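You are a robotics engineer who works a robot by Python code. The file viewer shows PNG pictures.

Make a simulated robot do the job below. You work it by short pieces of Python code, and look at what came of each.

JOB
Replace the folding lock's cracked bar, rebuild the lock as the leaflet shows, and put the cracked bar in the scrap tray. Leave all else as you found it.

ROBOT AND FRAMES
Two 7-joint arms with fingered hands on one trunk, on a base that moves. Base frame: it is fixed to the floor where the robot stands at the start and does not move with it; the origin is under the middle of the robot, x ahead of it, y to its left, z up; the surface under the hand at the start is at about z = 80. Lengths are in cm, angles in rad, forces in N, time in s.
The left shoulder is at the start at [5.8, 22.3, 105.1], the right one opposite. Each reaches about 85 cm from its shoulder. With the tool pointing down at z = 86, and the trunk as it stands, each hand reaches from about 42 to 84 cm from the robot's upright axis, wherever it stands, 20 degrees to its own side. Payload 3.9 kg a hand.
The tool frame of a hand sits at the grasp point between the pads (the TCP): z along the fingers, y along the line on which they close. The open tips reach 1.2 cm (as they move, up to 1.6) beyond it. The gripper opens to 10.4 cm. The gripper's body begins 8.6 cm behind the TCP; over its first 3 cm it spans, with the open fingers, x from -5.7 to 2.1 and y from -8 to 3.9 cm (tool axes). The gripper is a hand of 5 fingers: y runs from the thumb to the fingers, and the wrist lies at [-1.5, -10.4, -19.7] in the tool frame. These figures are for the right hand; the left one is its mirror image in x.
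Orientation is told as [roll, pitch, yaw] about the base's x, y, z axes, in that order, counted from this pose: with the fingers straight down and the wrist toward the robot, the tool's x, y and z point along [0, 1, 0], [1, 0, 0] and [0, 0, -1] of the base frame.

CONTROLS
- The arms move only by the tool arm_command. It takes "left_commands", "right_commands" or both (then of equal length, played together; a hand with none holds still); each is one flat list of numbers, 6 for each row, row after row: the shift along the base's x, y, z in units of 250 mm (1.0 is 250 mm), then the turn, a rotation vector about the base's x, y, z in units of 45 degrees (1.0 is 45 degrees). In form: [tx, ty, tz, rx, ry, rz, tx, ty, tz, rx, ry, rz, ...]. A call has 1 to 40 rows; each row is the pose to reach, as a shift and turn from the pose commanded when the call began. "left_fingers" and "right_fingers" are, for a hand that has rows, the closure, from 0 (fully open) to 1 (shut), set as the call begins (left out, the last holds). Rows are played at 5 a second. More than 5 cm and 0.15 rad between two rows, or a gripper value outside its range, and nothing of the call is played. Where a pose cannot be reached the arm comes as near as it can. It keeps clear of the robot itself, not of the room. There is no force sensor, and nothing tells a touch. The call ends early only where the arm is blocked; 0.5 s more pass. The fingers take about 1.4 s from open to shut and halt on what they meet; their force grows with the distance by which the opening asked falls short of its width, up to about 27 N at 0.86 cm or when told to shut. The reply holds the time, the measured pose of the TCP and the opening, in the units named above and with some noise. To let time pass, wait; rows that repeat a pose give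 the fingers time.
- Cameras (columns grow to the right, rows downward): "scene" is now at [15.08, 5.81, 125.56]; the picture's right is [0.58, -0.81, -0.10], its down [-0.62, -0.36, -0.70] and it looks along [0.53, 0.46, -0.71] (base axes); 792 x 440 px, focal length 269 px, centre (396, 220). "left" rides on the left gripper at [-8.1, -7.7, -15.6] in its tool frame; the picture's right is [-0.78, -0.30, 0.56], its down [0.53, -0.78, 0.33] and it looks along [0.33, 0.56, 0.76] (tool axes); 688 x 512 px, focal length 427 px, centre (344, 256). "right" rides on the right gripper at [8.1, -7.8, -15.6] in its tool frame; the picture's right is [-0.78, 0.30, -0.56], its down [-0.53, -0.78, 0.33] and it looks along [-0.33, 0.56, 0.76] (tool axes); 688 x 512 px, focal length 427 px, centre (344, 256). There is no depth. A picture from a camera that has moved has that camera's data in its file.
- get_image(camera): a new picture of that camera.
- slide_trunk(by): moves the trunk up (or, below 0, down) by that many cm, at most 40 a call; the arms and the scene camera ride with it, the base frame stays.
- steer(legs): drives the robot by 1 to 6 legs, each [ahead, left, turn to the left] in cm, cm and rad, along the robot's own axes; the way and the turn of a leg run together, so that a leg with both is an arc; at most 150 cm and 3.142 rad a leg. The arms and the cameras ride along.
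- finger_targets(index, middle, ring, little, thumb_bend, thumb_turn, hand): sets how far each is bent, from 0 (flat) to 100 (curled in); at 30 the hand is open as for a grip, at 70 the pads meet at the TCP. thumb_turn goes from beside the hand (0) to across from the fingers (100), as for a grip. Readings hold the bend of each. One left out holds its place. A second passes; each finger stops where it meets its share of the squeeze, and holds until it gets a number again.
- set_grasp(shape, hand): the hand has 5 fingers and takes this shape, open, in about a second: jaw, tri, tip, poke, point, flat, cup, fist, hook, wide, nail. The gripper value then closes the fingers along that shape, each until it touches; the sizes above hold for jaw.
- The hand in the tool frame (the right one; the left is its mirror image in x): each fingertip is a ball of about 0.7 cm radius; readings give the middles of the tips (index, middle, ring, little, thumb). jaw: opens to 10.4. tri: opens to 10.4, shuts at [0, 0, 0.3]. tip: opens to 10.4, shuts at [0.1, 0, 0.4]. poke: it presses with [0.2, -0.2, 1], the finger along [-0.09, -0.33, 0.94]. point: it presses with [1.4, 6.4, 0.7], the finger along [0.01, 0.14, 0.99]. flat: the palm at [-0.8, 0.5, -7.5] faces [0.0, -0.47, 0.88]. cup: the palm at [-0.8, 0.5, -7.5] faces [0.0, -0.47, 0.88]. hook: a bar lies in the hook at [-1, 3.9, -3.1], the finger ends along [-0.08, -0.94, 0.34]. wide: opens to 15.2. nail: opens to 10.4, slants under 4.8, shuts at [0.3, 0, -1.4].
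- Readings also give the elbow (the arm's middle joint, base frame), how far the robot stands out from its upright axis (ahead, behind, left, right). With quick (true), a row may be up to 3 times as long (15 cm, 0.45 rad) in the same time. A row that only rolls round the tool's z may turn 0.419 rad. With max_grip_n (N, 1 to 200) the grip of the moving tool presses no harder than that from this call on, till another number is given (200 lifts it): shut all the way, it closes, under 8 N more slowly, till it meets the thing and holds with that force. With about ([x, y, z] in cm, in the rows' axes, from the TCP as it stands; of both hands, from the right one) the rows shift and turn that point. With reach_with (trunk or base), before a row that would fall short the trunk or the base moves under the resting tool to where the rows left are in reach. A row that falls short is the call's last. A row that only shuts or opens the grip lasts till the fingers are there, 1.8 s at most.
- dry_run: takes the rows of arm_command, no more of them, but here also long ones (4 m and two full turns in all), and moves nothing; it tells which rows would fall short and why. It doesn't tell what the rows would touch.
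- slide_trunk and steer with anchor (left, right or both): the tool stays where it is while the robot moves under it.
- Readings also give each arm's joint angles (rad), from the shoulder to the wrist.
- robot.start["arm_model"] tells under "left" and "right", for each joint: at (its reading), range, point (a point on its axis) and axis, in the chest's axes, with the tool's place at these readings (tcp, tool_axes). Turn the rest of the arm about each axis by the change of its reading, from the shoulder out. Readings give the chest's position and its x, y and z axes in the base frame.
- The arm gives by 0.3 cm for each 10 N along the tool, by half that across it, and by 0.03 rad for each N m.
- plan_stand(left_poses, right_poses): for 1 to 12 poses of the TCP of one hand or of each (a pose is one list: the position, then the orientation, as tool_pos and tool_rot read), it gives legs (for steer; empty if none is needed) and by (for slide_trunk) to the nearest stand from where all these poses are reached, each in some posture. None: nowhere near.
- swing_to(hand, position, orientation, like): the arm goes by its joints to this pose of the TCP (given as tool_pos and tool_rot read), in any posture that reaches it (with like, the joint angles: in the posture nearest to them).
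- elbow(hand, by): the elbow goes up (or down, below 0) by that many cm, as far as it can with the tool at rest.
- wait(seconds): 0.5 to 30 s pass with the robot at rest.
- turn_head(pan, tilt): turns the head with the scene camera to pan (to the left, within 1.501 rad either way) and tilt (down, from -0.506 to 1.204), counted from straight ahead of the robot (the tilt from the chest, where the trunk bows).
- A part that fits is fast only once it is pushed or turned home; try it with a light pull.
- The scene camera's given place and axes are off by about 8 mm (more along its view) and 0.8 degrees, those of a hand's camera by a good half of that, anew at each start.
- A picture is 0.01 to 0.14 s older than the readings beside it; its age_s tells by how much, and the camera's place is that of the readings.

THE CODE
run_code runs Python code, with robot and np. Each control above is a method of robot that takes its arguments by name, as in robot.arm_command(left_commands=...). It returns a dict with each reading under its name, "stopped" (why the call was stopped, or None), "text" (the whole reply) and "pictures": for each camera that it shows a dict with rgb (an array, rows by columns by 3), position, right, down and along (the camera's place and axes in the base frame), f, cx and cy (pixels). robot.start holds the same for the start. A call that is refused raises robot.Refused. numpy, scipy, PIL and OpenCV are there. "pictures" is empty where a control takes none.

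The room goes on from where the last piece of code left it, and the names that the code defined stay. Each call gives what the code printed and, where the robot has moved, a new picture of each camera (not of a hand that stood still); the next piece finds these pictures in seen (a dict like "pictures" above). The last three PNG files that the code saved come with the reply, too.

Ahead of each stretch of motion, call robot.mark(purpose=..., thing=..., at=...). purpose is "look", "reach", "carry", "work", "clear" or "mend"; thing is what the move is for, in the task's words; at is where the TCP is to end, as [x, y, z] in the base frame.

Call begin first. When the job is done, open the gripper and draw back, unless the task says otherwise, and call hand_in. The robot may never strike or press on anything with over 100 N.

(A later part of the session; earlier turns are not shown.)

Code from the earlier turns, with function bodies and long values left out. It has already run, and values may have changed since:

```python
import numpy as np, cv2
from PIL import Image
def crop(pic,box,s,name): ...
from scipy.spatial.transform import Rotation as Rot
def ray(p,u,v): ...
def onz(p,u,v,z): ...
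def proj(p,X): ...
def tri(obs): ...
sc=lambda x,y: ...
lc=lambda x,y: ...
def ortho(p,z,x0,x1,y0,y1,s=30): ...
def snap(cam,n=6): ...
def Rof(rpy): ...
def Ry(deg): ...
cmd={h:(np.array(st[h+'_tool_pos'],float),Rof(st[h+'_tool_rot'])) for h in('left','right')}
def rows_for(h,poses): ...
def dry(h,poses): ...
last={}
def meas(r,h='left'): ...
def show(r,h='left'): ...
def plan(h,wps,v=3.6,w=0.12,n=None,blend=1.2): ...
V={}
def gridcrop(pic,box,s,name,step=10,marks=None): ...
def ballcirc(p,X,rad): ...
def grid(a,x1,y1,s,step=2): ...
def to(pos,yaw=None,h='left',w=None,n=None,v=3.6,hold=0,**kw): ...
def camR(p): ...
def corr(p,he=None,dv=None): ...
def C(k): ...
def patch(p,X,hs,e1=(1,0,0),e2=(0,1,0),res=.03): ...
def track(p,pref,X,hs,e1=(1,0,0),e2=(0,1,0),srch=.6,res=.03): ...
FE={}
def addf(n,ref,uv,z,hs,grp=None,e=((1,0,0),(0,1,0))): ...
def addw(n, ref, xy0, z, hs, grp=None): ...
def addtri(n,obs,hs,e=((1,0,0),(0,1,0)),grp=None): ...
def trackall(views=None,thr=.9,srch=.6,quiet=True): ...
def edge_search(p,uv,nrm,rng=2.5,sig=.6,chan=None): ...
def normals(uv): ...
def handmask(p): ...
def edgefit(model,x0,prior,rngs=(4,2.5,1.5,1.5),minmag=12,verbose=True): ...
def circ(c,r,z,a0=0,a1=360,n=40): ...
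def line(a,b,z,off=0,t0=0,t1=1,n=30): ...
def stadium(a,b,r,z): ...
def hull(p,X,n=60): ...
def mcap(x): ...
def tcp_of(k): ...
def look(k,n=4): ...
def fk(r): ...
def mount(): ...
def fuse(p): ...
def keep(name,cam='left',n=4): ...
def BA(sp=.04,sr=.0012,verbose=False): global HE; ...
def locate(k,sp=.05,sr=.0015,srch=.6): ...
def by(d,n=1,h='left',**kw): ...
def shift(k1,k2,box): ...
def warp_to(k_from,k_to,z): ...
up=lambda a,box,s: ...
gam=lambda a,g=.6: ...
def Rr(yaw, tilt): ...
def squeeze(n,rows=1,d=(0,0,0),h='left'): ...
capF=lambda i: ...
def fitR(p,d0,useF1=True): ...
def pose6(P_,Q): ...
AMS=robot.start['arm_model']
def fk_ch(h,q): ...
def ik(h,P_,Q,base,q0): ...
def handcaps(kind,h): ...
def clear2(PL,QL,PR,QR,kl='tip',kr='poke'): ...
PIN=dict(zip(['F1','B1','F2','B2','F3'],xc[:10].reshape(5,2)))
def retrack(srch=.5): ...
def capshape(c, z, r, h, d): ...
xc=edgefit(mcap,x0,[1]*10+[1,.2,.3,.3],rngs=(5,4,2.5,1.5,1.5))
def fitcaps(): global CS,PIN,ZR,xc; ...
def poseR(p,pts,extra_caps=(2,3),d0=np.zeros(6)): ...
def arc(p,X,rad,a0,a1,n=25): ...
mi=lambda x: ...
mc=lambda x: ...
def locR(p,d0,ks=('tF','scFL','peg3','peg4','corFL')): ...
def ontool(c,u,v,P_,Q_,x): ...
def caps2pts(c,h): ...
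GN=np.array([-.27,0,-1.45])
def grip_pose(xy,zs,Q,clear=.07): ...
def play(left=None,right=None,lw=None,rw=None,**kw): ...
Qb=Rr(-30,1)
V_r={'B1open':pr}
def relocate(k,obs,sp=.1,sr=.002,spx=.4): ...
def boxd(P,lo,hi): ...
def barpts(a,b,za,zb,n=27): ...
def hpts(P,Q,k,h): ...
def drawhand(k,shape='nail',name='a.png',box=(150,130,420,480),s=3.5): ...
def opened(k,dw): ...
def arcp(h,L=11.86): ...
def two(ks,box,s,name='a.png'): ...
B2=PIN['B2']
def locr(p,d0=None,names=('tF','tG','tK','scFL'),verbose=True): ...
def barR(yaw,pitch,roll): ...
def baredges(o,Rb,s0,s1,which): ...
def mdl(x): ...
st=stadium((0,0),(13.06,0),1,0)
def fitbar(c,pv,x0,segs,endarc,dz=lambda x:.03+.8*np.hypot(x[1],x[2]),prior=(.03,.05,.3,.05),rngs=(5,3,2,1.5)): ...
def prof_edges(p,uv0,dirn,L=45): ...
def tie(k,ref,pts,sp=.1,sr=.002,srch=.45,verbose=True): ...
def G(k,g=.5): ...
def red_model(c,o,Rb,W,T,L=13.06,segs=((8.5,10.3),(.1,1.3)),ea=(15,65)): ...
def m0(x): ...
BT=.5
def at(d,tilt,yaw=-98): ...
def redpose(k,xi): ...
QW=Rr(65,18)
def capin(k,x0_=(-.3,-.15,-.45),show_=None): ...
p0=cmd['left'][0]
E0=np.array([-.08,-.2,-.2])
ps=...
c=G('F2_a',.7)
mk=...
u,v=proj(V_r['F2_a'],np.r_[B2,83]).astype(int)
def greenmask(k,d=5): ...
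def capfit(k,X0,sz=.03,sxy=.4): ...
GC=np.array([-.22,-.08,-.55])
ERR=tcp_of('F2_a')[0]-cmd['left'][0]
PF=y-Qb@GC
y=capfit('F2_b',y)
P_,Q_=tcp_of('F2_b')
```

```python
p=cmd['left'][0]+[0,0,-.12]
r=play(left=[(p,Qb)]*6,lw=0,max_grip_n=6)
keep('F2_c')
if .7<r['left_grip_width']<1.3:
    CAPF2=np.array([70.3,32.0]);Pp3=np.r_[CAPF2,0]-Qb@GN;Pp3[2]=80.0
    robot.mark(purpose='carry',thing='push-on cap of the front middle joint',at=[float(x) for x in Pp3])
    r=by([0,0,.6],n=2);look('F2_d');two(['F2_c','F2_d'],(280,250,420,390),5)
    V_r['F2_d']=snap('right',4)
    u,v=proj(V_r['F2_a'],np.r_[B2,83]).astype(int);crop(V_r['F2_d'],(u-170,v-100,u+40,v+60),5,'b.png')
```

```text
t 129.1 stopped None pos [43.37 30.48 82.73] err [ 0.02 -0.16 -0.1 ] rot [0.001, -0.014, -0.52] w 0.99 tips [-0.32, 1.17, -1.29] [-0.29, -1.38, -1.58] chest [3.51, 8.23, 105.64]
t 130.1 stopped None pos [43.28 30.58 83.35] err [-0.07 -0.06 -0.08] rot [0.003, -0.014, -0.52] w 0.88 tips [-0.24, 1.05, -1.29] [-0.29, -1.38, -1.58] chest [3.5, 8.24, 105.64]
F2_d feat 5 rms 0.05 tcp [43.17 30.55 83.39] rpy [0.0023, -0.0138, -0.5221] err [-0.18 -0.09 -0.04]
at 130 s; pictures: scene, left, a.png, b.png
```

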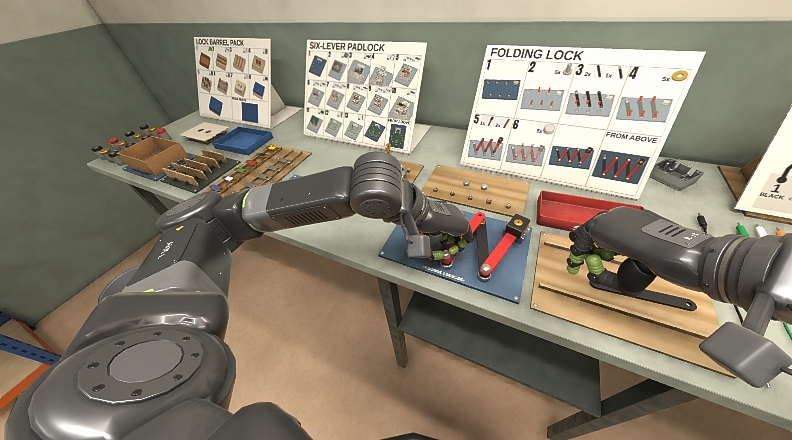

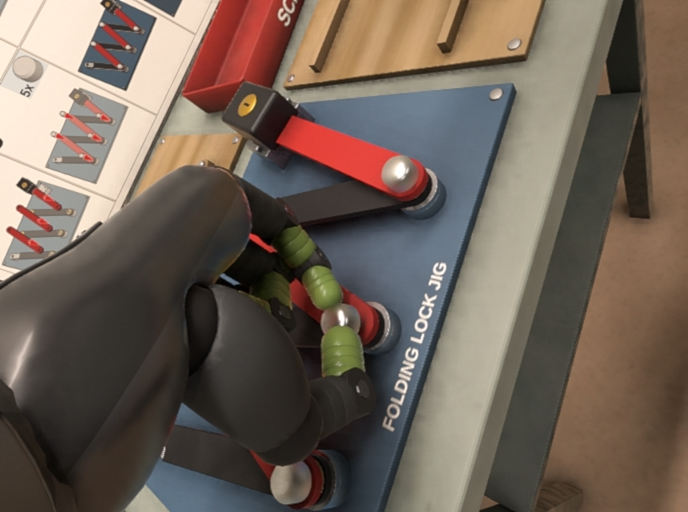

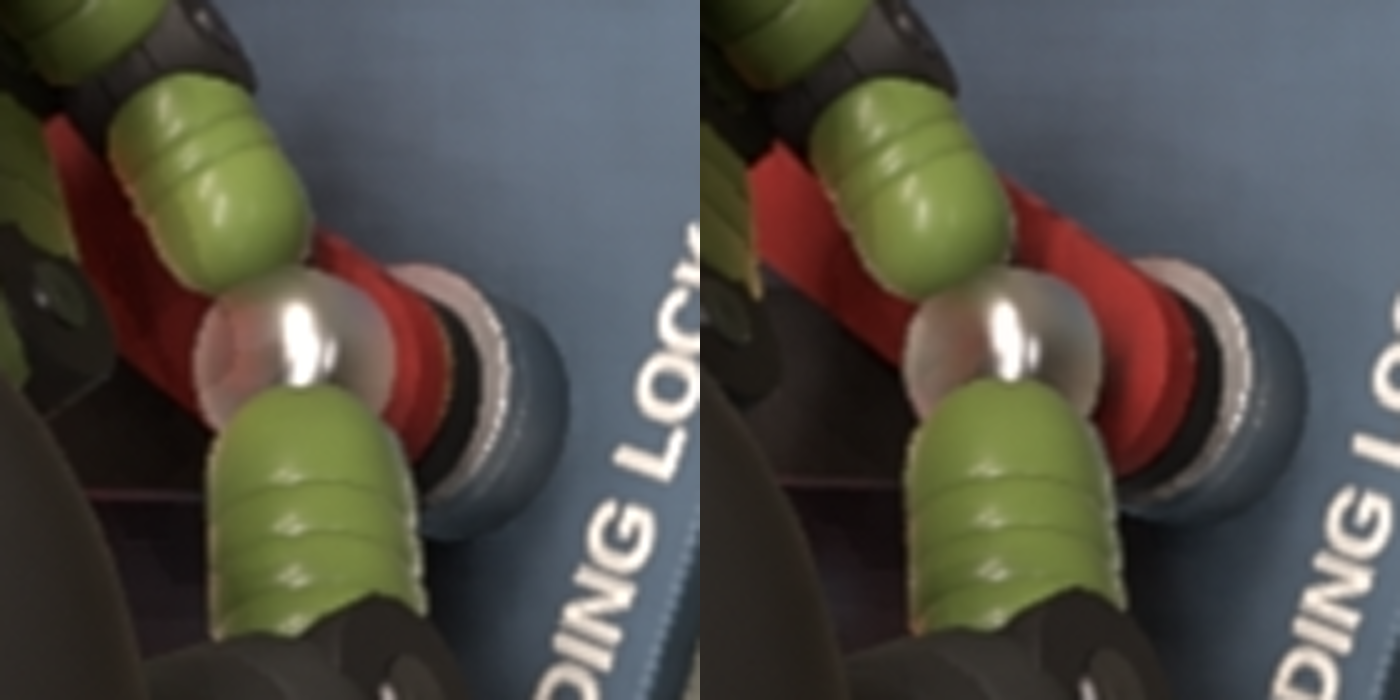

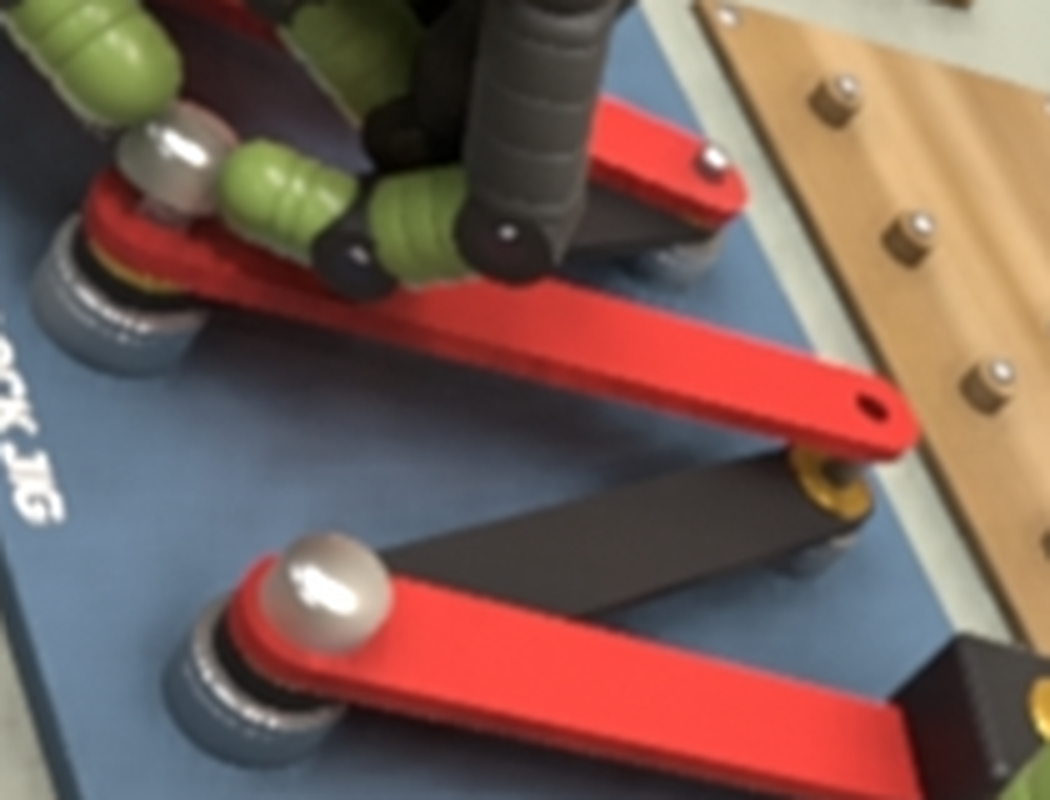

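```python
p0=cmd['left'][0];E0=np.array([-.08,-.33,-.25])
ps=plan('left',[(p0+[0,0,1.8],Qb),(p0+[4,.2,2.9],Qb),(Pp3-E0+[-5,-.3,5.2],Qb),(Pp3-E0+[0,0,2.6],Qb),(Pp3-E0+[0,0,.7],Qb)],blend=.7,v=3.8)
print([np.round(p,1).tolist() for p,_ in ps])
r=play(left=ps,max_grip_n=5)
keep('park3_a');tie('park3_a','park2_a',[(FE[k]['X'],.45) for k in('peg3','peg4','peg5','scP')],verbose=False)
capin('park3_a',(-.3,-.1,-.5),'a.png')
```

```text
[[43.4, 30.6, 84.2], [44.5, 30.7, 85.5], [48.0, 30.9, 86.3], [51.7, 31.2, 86.1], [55.4, 31.5, 85.9], [59.1, 31.8, 85.8], [62.8, 32.0, 85.6], [66.3, 32.3, 85.0], [69.6, 32.5, 83.3], [70.5, 32.6, 81.7], [70.5, 32.6, 81.0]]
t 132.8 stopped None pos [70.58 32.31 80.72] err [ 0.04 -0.24 -0.23] rot [0.002, -0.015, -0.524] w 0.78 tips [-0.24, 1.05, -1.29] [-0.24, -1.39, -1.33] chest [3.54, 8.15, 105.87]
park3_a [ 0.  -0.   0.1  0.1 -0.1 -0.1] tcp [70.65 32.15 80.72] err [ 0.11 -0.41 -0.23] rpy [0.0024, -0.0145, -0.522]
fit [-0.091, -0.04, -0.217] sd [0.034, 0.039, 0.064] n 34 mad px 0.17
at 133 s; pictures: scene, left, a.png
```

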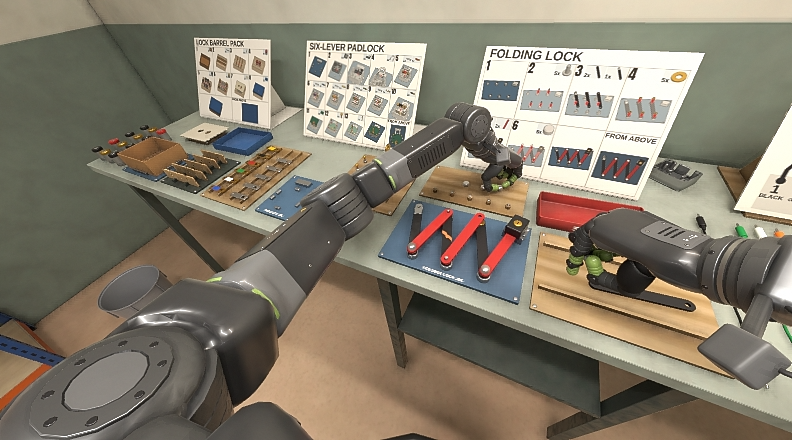

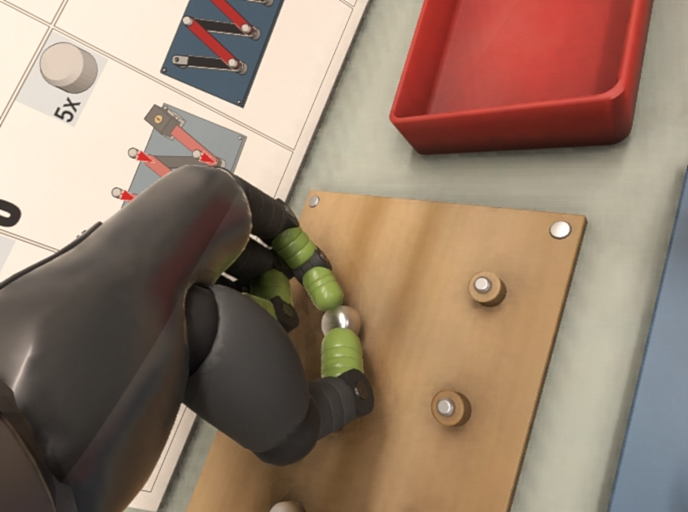

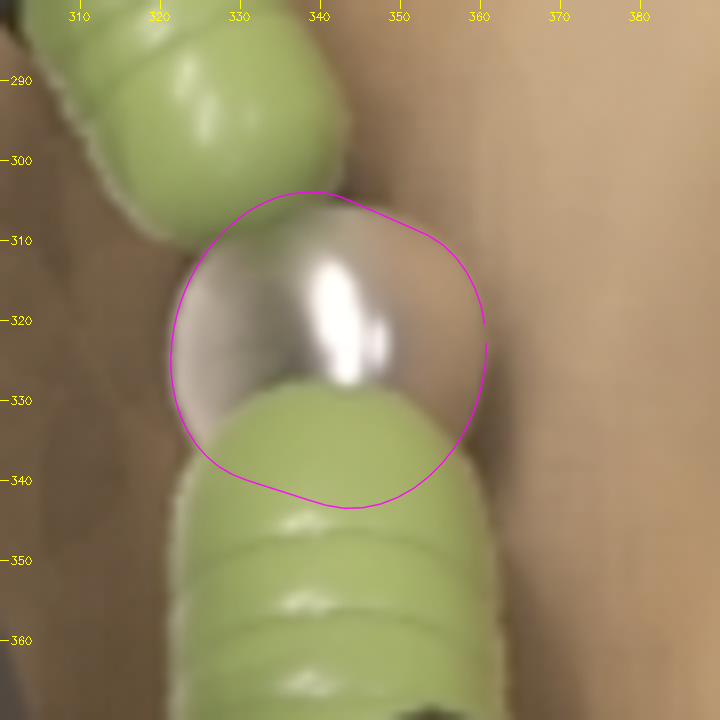

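```python
r=by([0,0,-.55],n=2)
robot.mark(purpose='clear',thing='push-on cap of the front middle joint',at=[float(x) for x in cmd['left'][0]+[0,0,3]])
r=play(left=[cmd['left']]*2,lw=3.0)
keep('park3_b');tie('park3_b','park3_a',[(FE[k]['X'],.45) for k in('peg4','peg5','scP')],verbose=False)
CAPS={}
CAPS['F2']=capfit('park3_b',[70.5,31.9,80.5],.01);CAPS['B2']=capfit('park2_b',[69.05,35.6,80.5],.01);CAPS['B1']=capfit('park1_b',[67.9,40,80.5],.01)
def ogrid(c,z,x0,x1,y0,y1,s,step=2):
    im=np.ascontiguousarray(ortho(c,z,x0,x1,y0,y1,s=s))
    for x in range(int(np.ceil(x0/step))*step,int(x1),step): cv2.line(im,(0,int((x1-x)*s)),(10,int((x1-x)*s)),(255,255,0),1);cv2.putText(im,str(x),(12,int((x1-x)*s)+4),0,.45,(255,255,0),1)
    for y in range(int(np.ceil(y0/step))*step,int(y1),step): cv2.line(im,(int((y1-y)*s),0),(int((y1-y)*s),10),(255,255,0),1);cv2.putText(im,str(y),(int((y1-y)*s)-8,24),0,.45,(255,255,0),1)
    return im
pr=V_r['F2_a'];d=locr(pr,verbose=False);cr=corr(pr,d)
Image.fromarray(np.concatenate([ogrid(C('E2_f'),81.0,46,72,-12,22,24),ogrid(C('F2_a'),81.0,46,72,-12,22,24)],1)).save('a.png')
```

```text
t 133.6 stopped None pos [70.54 32.59 80.33] err [ 0.    0.04 -0.07] rot [0.002, -0.015, -0.524] w 0.78 tips [-0.24, 1.05, -1.29] [-0.24, -1.39, -1.33] chest [3.55, 8.15, 105.87]
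t 134.9 stopped None pos [70.51 32.61 80.31] err [-0.03  0.06 -0.09] rot [0.004, -0.016, -0.521] w 3.03 tips [-0.17, 2.22, -1.39] [-0.2, -2.28, -1.49] chest [3.54, 8.15, 105.87]
park3_b [-0.1 -0.1  0.2  0.1 -0.  -0. ] tcp [70.55 32.24 80.27] err [ 0.02 -0.31 -0.13] rpy [0.0032, -0.0145, -0.5213]
fit [70.369, 32.14, 80.498] sd [0.009, 0.004, 0.01] n 58 mad px 0.18
fit [69.051, 35.586, 80.414] sd [0.031, 0.008, 0.043] n 59 mad px 0.17
fit [67.896, 39.987, 80.5] sd [0.009, 0.005, 0.01] n 47 mad px 0.14
at 135 s; pictures: scene, left, a.png
```

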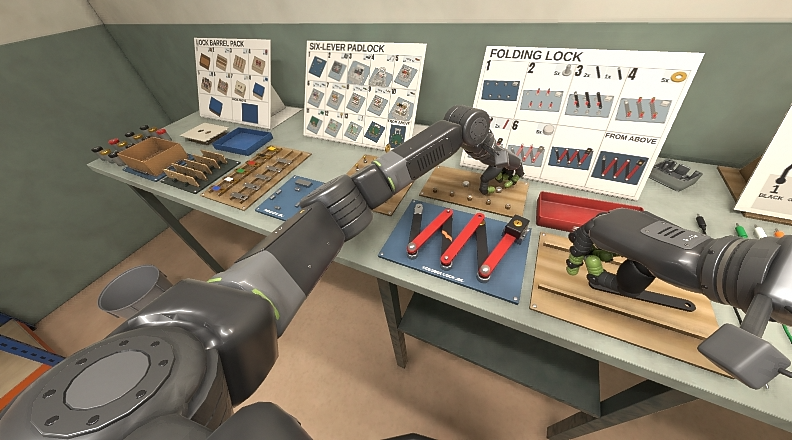

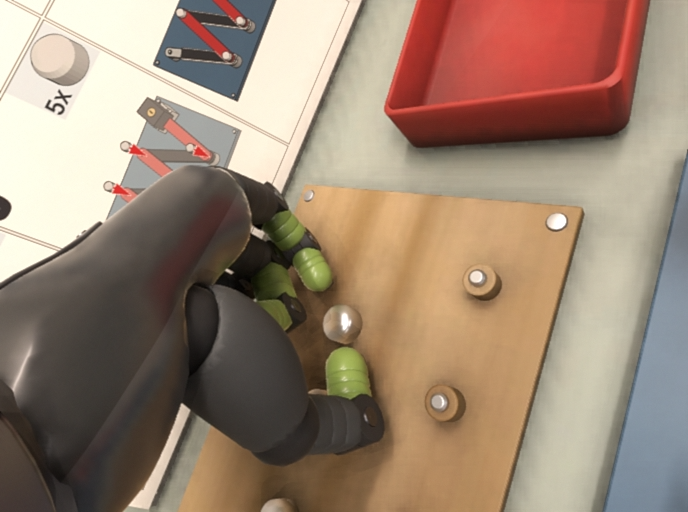

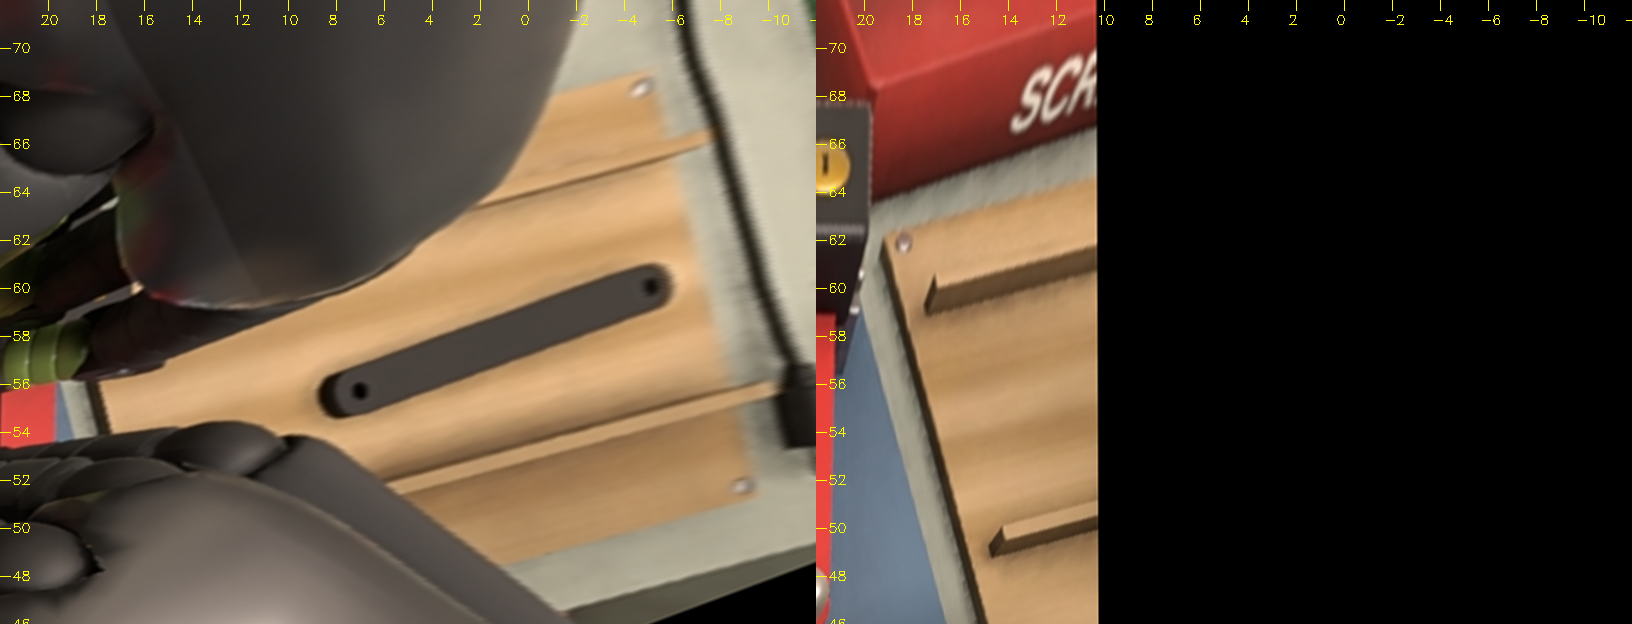

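```python
a1=gridcrop(G('B2_a',.8),(400,60,500,150),6,'a.png');a2=gridcrop(G('F2_a',.8),(280,15,380,105),6,'a.png');a3=gridcrop(G('F2_a',.8),(425,0,535,90),6,'a.png')
Image.fromarray(np.concatenate([a1,a2,a3],1)).save('a.png')
cg=dict(cr);gridcrop(cg,(180,340,480,512),4,'b.png',step=20);
```

```text
at 135 s; pictures: a.png, b.png
```

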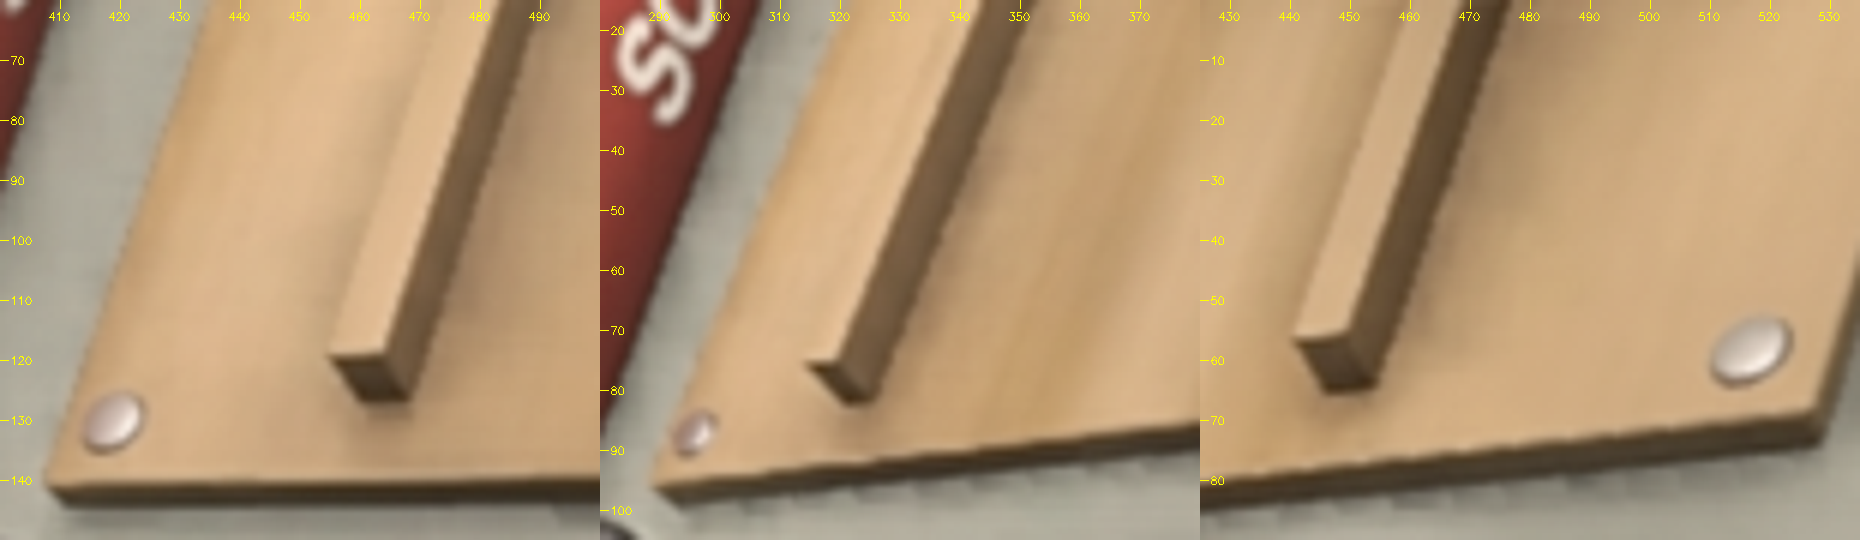

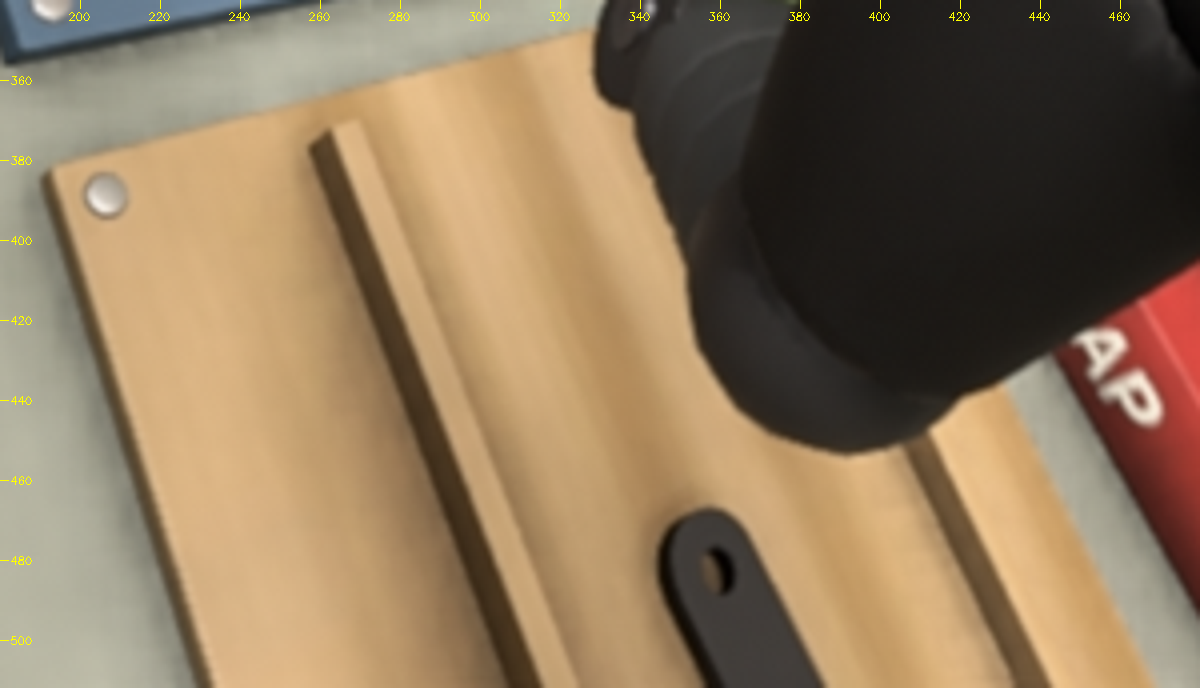

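```python
cA,cB=C('B2_a'),C('F2_a')
for n,a,b in(('top front',(464,118.7),(319.8,75)),('top back',(454.8,119),(314,75.3)),('base front',(468.5,127),(325.3,82.3)),('screw',(418.9,130.4),(295.8,87.4))):
    print(n,tri([(cA,*a),(cB,*b)]))
for uv in((449.8,55),(440.7,56.3)):print(onz(cB,*uv,81.3))
print('base',onz(cB,454.8,64.5,80.5),'screw',onz(cB,516.8,58.5,80.5),onz(cr,206.5,388.6,80.5),onz(cr,263,372.5,81.3),onz(cr,257.3,377,80.5),'spare hole',onz(cr,359.3,482.5,81.0))
```

```text
top front (array([59.33, 17.18, 81.42]), [array([-0.,  0.]), array([ 0., -0.])])
top back (array([59.81, 17.36, 81.51]), [array([ 0.1, -0.2]), array([-0. ,  0.1])])
base front (array([59.26, 17.27, 80.73]), [array([-0.1,  0.2]), array([ 0. , -0.2])])
screw (array([62.44, 18.19, 80.66]), [array([-0. ,  0.1]), array([ 0. , -0.1])])
[49.21 14.31 81.3 ]
[49.79 14.46 81.3 ]
base [49.19 14.34 80.5 ] screw [45.54 13.52 80.5 ] [45.54 13.64 80.5 ] [49.23 14.46 81.3 ] [49.24 14.46 80.5 ] spare hole [55.79  6.92 81.  ]
at 135 s; pictures: none, as the robot has not moved
```

```python
def Qbar(head,pitch=0,tilt=3):
    Q=Rr(head-90,tilt);h=np.radians(head);return Rot.from_rotvec(np.radians(pitch)*np.array([np.sin(h),-np.cos(h),0])).as_matrix()@Q
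GB=np.array([-.27,-.07,-1.4])  # middle of a bar in the tool frame
Q2=Qbar(.4,4.7);M2=np.array([49.65,30.2,83.5]);P2=M2-Q2@GB;print(P2,Q2@[1,0,0])
p0=cmd['left'][0];E0=np.array([-.08,-.2,-.18])
robot.mark(purpose='reach',thing='middle red bar',at=[float(x) for x in P2])
pl=plan('left',[(p0+[0,0,3],Qb),(p0+[-5,-.5,6],Rr(-42,1)),(P2-E0+[3,.3,4.6],Qbar(8,4)),(P2-E0+[0,0,3.8],Q2),(P2-E0+[0,0,2.2],Q2)],blend=.7,v=3.8,w=.135)
QW2=Rr(35,18)
pr_=plan('right',[((38,-18,98),QW2)],n=len(pl))
print(len(pl),[np.round(p,1).tolist() for p,_ in pl]);t=robot.dry_run(left_commands=rows_for('left',pl),right_commands=rows_for('right',pr_))['text'];print(t[:200])
if t.startswith('every row'):
    r=play(left=pl,right=pr_,lw=3.0)
    look('R2_a')
    c=G('R2_a',.7);mk=[(proj(c,np.r_[PIN['F2'],ZR+.07]+st@barR(.007,.082,0).T),(0,255,0)),(proj(c,circ(PIN['F2'],1.2,80.78)),(255,255,0)),(proj(c,stadium(PIN['F3'],B2,1,82.51)),(0,255,255))]
    gridcrop(c,(0,0,688,512),2,'a.png',step=50,marks=mk)
```

```text
[50.03 30.06 82.13] [1.   0.01 0.08]
11 [[70.5, 32.6, 81.2], [70.2, 32.5, 83.4], [67.0, 32.2, 85.5], [64.2, 31.9, 86.5], [61.7, 31.6, 86.6], [59.2, 31.3, 86.7], [56.7, 31.0, 86.8], [54.2, 30.7, 86.9], [51.4, 30.4, 86.4], [50.1, 30.3, 85.3], [50.1, 30.3, 84.5]]
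right hand would fall short: row 7, 8, 9 (row 7: joint 4 at its end (1 is at the shoulder); short by 1.1 cm and 0.017 rad; another posture of the arm reaches the last pose; with reach_with the robot l
at 135 s; pictures: scene
```

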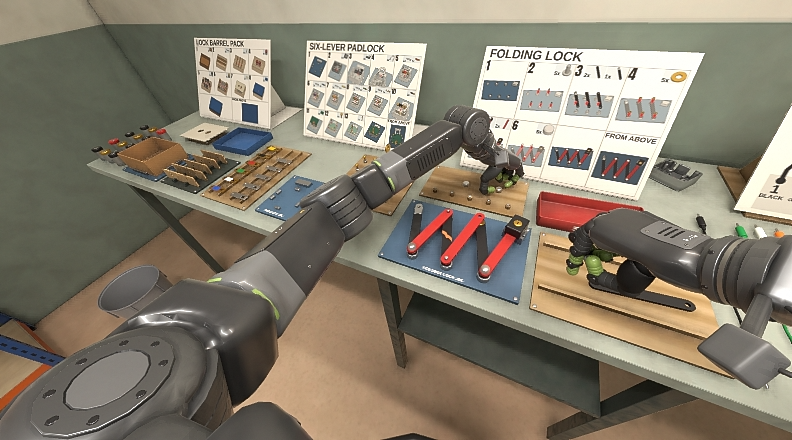

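```python
pr_=plan('right',[((48,-21,96),QW)],n=len(pl))
t=robot.dry_run(left_commands=rows_for('left',pl),right_commands=rows_for('right',pr_))['text'];print(t[:200])
if t.startswith('every row'):
    r=play(left=pl,right=pr_,lw=3.0)
    look('R2_a')
    c=G('R2_a',.7);mk=[(proj(c,np.r_[PIN['F2'],ZR+.07]+st@barR(.007,.082,0).T),(0,255,0)),(proj(c,circ(PIN['F2'],1.2,80.78)),(255,255,0)),(proj(c,stadium(PIN['F3'],B2,1,82.51)),(0,255,255))]
    gridcrop(c,(0,0,688,512),2,'a.png',step=50,marks=mk)
```

```text
right hand would fall short: row 5, 6, 7, 8, 9, 10, 11 (row 5: joint 7 at its end (1 is at the shoulder); short by 4.1 cm and 0.035 rad; another posture of the arm reaches the last pose; with reach_wi
at 135 s; pictures: scene
```

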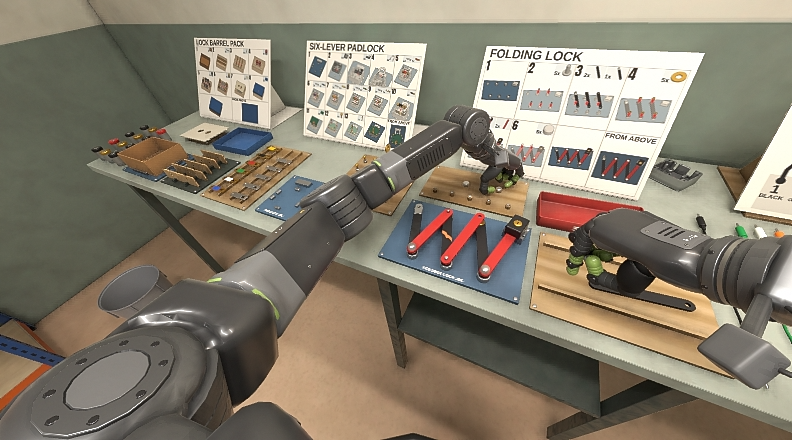

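```python
print(last['r']['right_joint angles'],AMS['right']['range'])
good=None
for P_,yw,tl in(((47,-21,96),25,18),((48,-22,95),15,18),((50,-22,94),10,25),((47,-24,96),5,18)):
    pr_=plan('right',[(P_,Rr(yw,tl))],n=len(pl))
    t=robot.dry_run(right_commands=rows_for('right',pr_))['text'];print(P_,yw,t[:150])
    if t.startswith('every row'): good=pr_;break
if good:
    r=play(left=pl,right=good,lw=3.0)
    look('R2_a')
    c=G('R2_a',.7);mk=[(proj(c,np.r_[PIN['F2'],ZR+.07]+st@barR(.007,.082,0).T),(0,255,0)),(proj(c,circ(PIN['F2'],1.2,80.78)),(255,255,0)),(proj(c,stadium(PIN['F3'],B2,1,82.51)),(0,255,255))]
    gridcrop(c,(0,0,688,512),2,'a.png',step=50,marks=mk)
```

```text
[2.131, 0.733, -1.906, 2.161, -1.916, 0.492, -2.457] [[-1.15192, 2.96706], [-0.40143, 2.56563], [-2.56563, 2.56563], [0.03491, 2.51327], [-2.86234, 2.86234], [-2.00713, 2.00713], [-3.00197, 3.00197]]
(47, -21, 96) 25 every row is in reach
right fingertips at the last pose, as now bent (base frame): [[46.7, -20.8, 95.5], [45.6, -22.6, 100.1], [45.8, -24.3, 100.9], [
t 138.3 stopped None pos [50.11 30.12 84.31] err [-0.   -0.14 -0.2 ] rot [0.083, -0.047, -1.569] w 3.01 tips [-0.17, 2.22, -1.39] [-0.2, -2.28, -1.49] chest [3.55, 8.02, 105.77]
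t 138.3 stopped None pos [ 46.57 -21.01  95.52] err [-0.43 -0.01 -0.48] rot [-0.003, -0.314, 0.437] w 0.03 tips [0.26, -0.24, 0.2] [0.67, -0.33, -4.06] chest [3.55, 8.02, 105.77]
R2_a feat 4 rms 0.14 tcp [50.07 30.02 84.27] rpy [0.0833, -0.0482, -1.5703] err [-0.04 -0.24 -0.24]
at 138 s; pictures: scene, right, left, a.png
```

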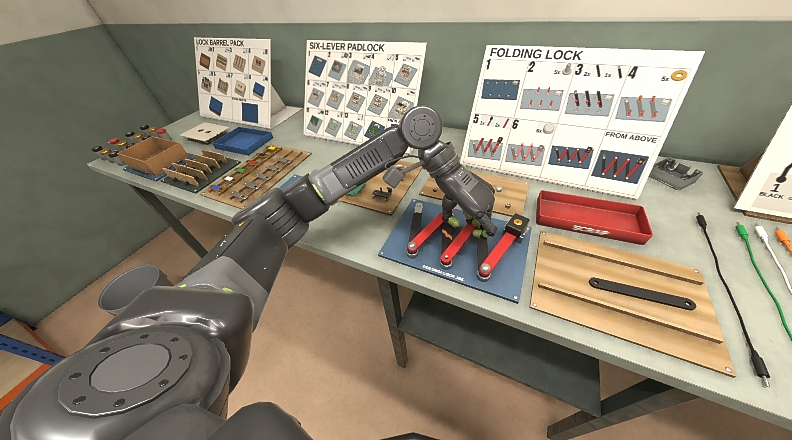

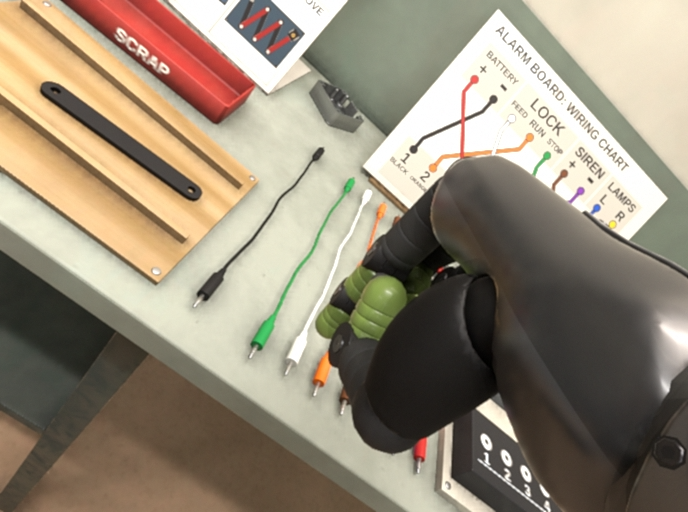

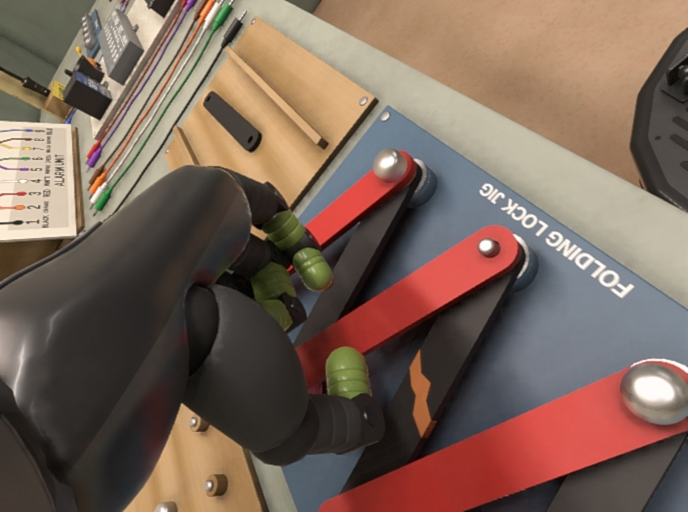

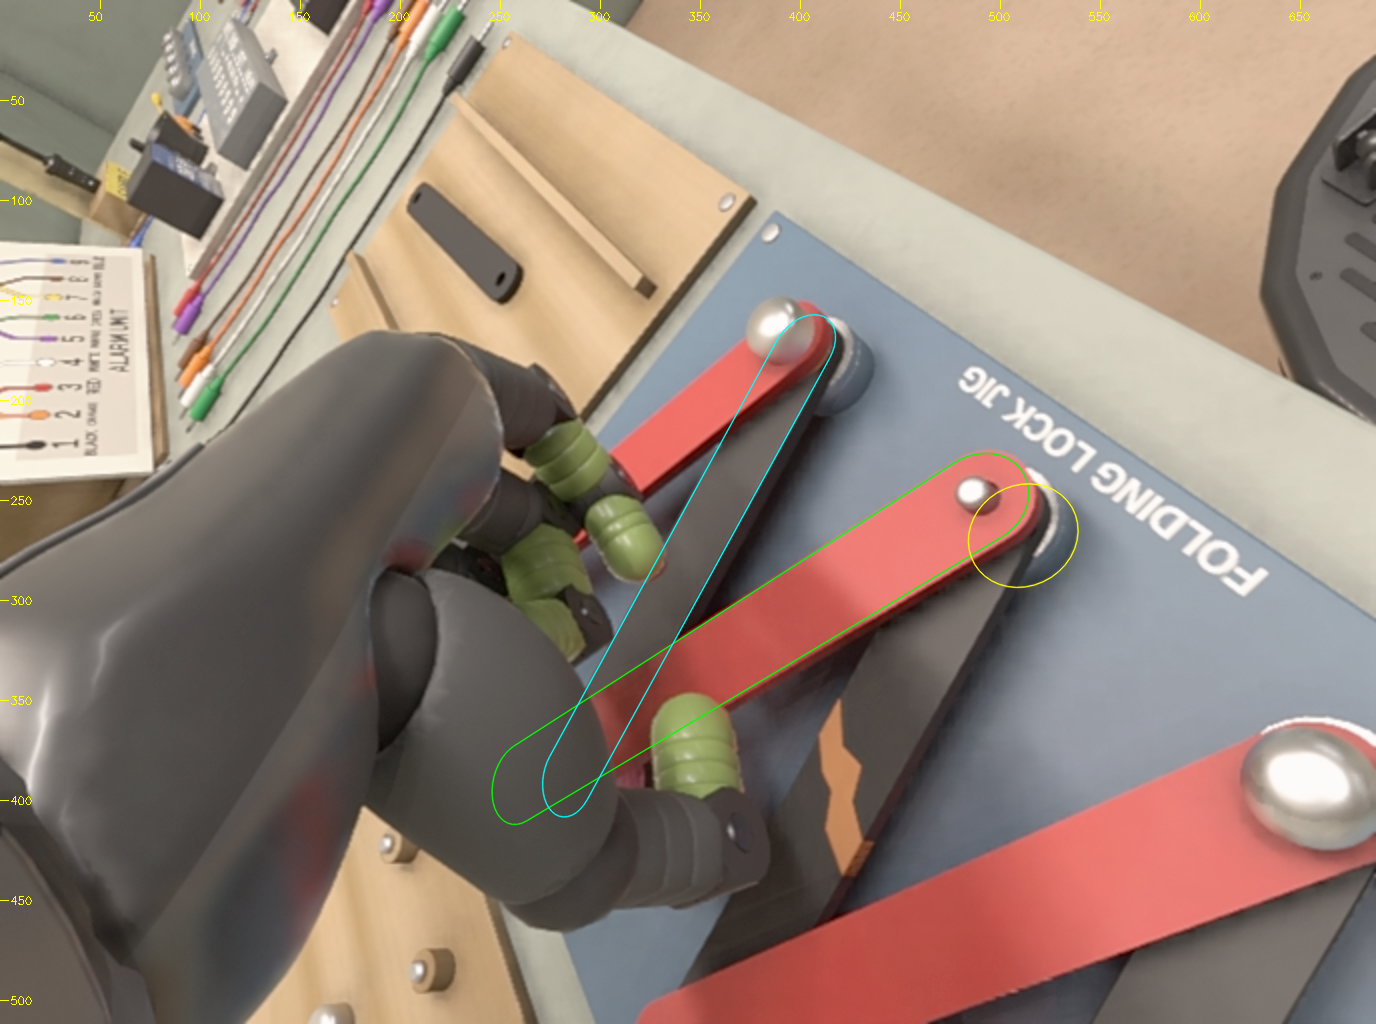

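```python
M2=np.array([49.58,30.22,83.5]);P2=M2-Q2@GB;ERR=tcp_of('R2_a')[0]-cmd['left'][0]
r=to(P2-ERR,n=4)
look('R2_b')
c=G('R2_b',.7);mk=[(proj(c,np.r_[PIN['F2']-[.1,0],ZR+.07]+st@barR(.007,.082,0).T),(0,255,0))]
gridcrop(c,(270,190,540,420),4,'a.png',step=50,marks=mk);
```

```text
t 139.5 stopped None pos [50.03 30.23 82.24] err [ 0.03 -0.08 -0.13] rot [0.083, -0.047, -1.569] w 3.01 tips [-0.17, 2.22, -1.39] [-0.2, -2.28, -1.49] chest [3.55, 8.02, 105.77]
R2_b feat 3 rms 0.05 tcp [50.   30.12 82.3 ] rpy [0.0844, -0.0479, -1.5702] err [-0.   -0.2  -0.08]
at 139 s; pictures: scene, left, a.png
```

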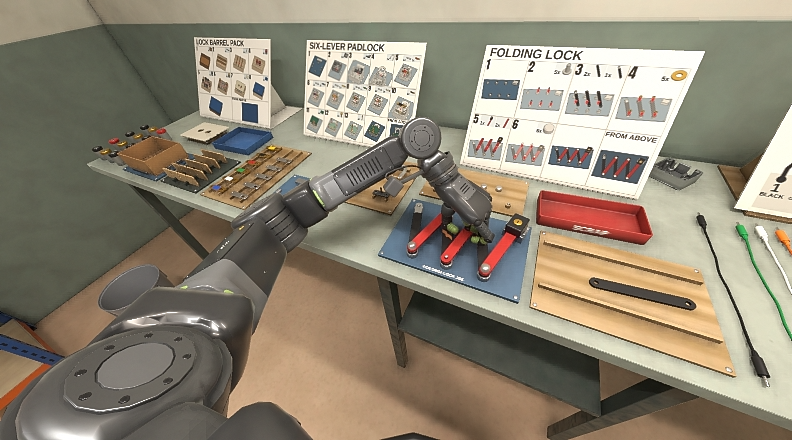

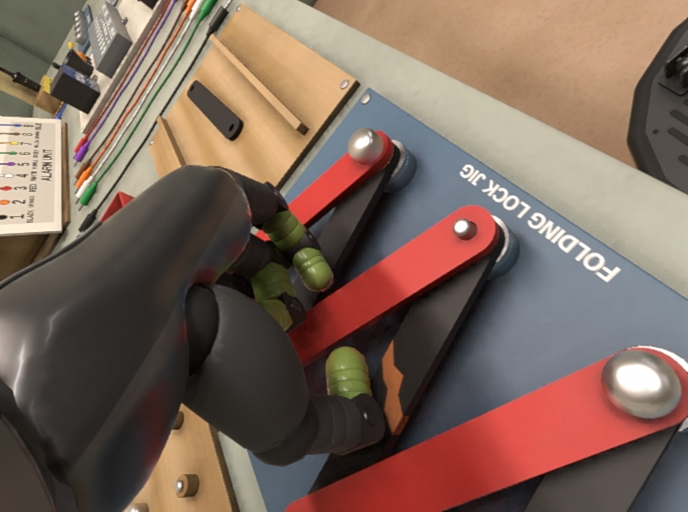

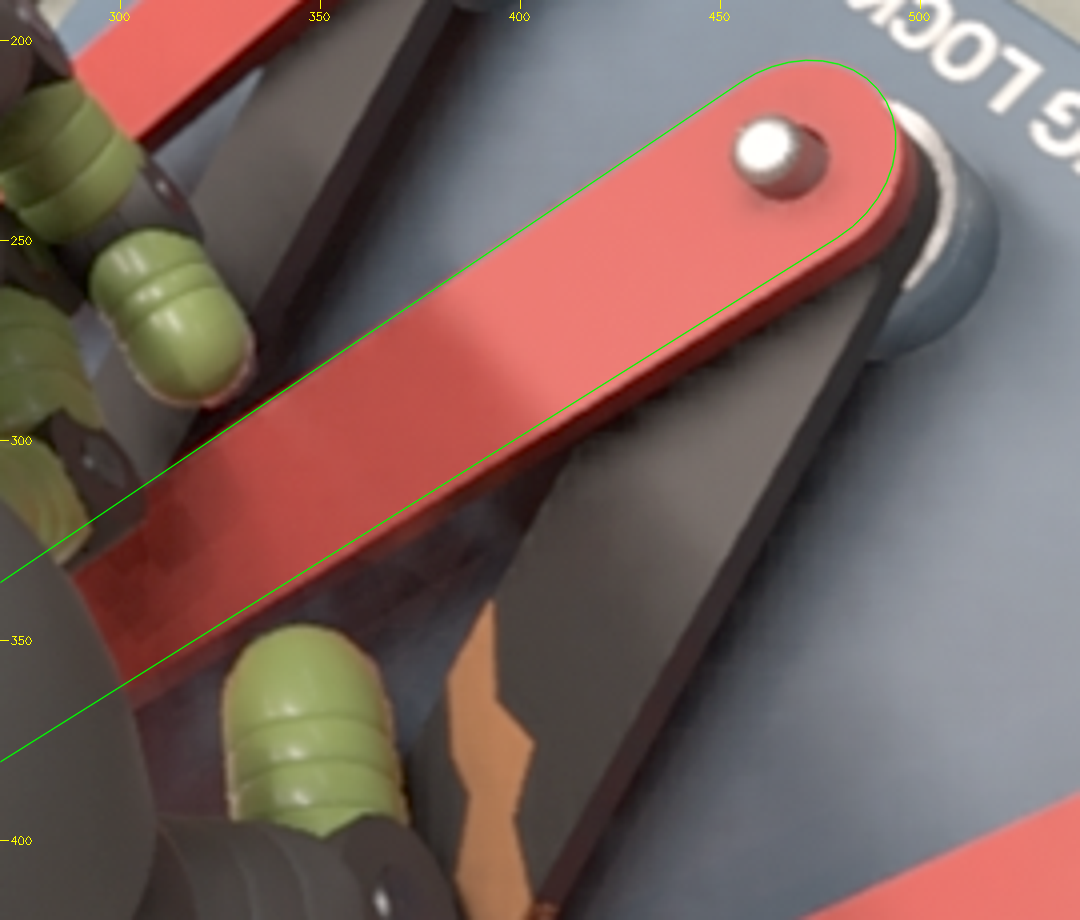

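```python
p=cmd['left'][0]+[0,0,-.17]
r=play(left=[(p,Q2)]*6,lw=0,max_grip_n=10)
look('R2_c')
LB=13.06
HPOLY=np.array([[0,290],[170,168],[235,165],[290,195],[305,240],[308,320],[296,335],[308,392],[380,392],[388,440],[330,458],[270,468],[185,412],[130,512],[0,512]])
def smask(k):
    m=greenmask(k,7);cv2.fillPoly(m,[HPOLY],1);return m
def barE(c,M,Rb,smax=1.5,hole=True,side=True):
    """edges of the bar's half toward the camera; M = middle of the bar (mid-thickness)"""
    o=M+Rb[:,2]*BT/2;E=baredges(o,Rb,-LB/2,smax,[(1,0),(-1,0)]+([(1,-BT)] if side else []))
    E.append(o+circ((-LB/2,0),1,0,95,265,30)@Rb.T)
    if side:E.append(o+circ((-LB/2,0),1,-BT,95,170,14)@Rb.T)
    if hole:E.append(o+circ((-LB/2,0),.4,0,0,350,24)@Rb.T)
    return [(c,proj(c,e)) for e in E]
def barfit(k,M0,ang0,prior=(.15,.15,.1,.03,.05,.1),img=None,g=.6,box=(270,170,560,420),minmag=5,rngs=(5,3,2,1.5),extra=(),**kw):
    c=G(k,g);c['_hm']=smask(k)
    x=edgefit(lambda x:barE(c,x[:3],barR(*x[3:]),**kw),np.r_[M0,ang0],prior,rngs=rngs,minmag=minmag)
    P_,Q_=tcp_of(k);Rb=barR(*x[3:])
    print('  mid',x[:3],'head,pitch,roll',np.degrees(x[3:]),'in tool',Q_.T@(x[:3]-P_),'axis in tool',np.round(np.degrees(Q_.T@Rb[:,0])[1:],2))
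    if img:gridcrop(c,box,4,img,step=50,marks=[(m[1],(0,255,0)) for m in barE(c,x[:3],Rb,**kw)]+list(extra))
    return x
xb=barfit('R2_c',M2,[.007,.082,0],img='a.png',hole=False)
```

```text
t 141.1 stopped None pos [50.01 30.24 82.09] err [ 0.01 -0.07 -0.11] rot [0.083, -0.047, -1.569] w 1.4 tips [-0.39, 1.36, -1.34] [-0.33, -1.61, -1.52] chest [3.54, 8.02, 105.77]
R2_c feat 3 rms 0.03 tcp [49.95 30.13 82.09] rpy [0.0834, -0.0476, -1.57] err [-0.05 -0.18 -0.11]
fit [49.566, 30.273, 83.572, 0.003, 0.076, -0.057] sd [0.006, 0.04, 0.063, 0.006, 0.009, 0.006] n 98 mad px 0.09
  mid [49.57 30.27 83.57] head,pitch,roll [ 0.16  4.34 -3.29] in tool [-0.26 -0.07 -1.51] axis in tool [0.09 0.43]
at 141 s; pictures: scene, left, a.png
```

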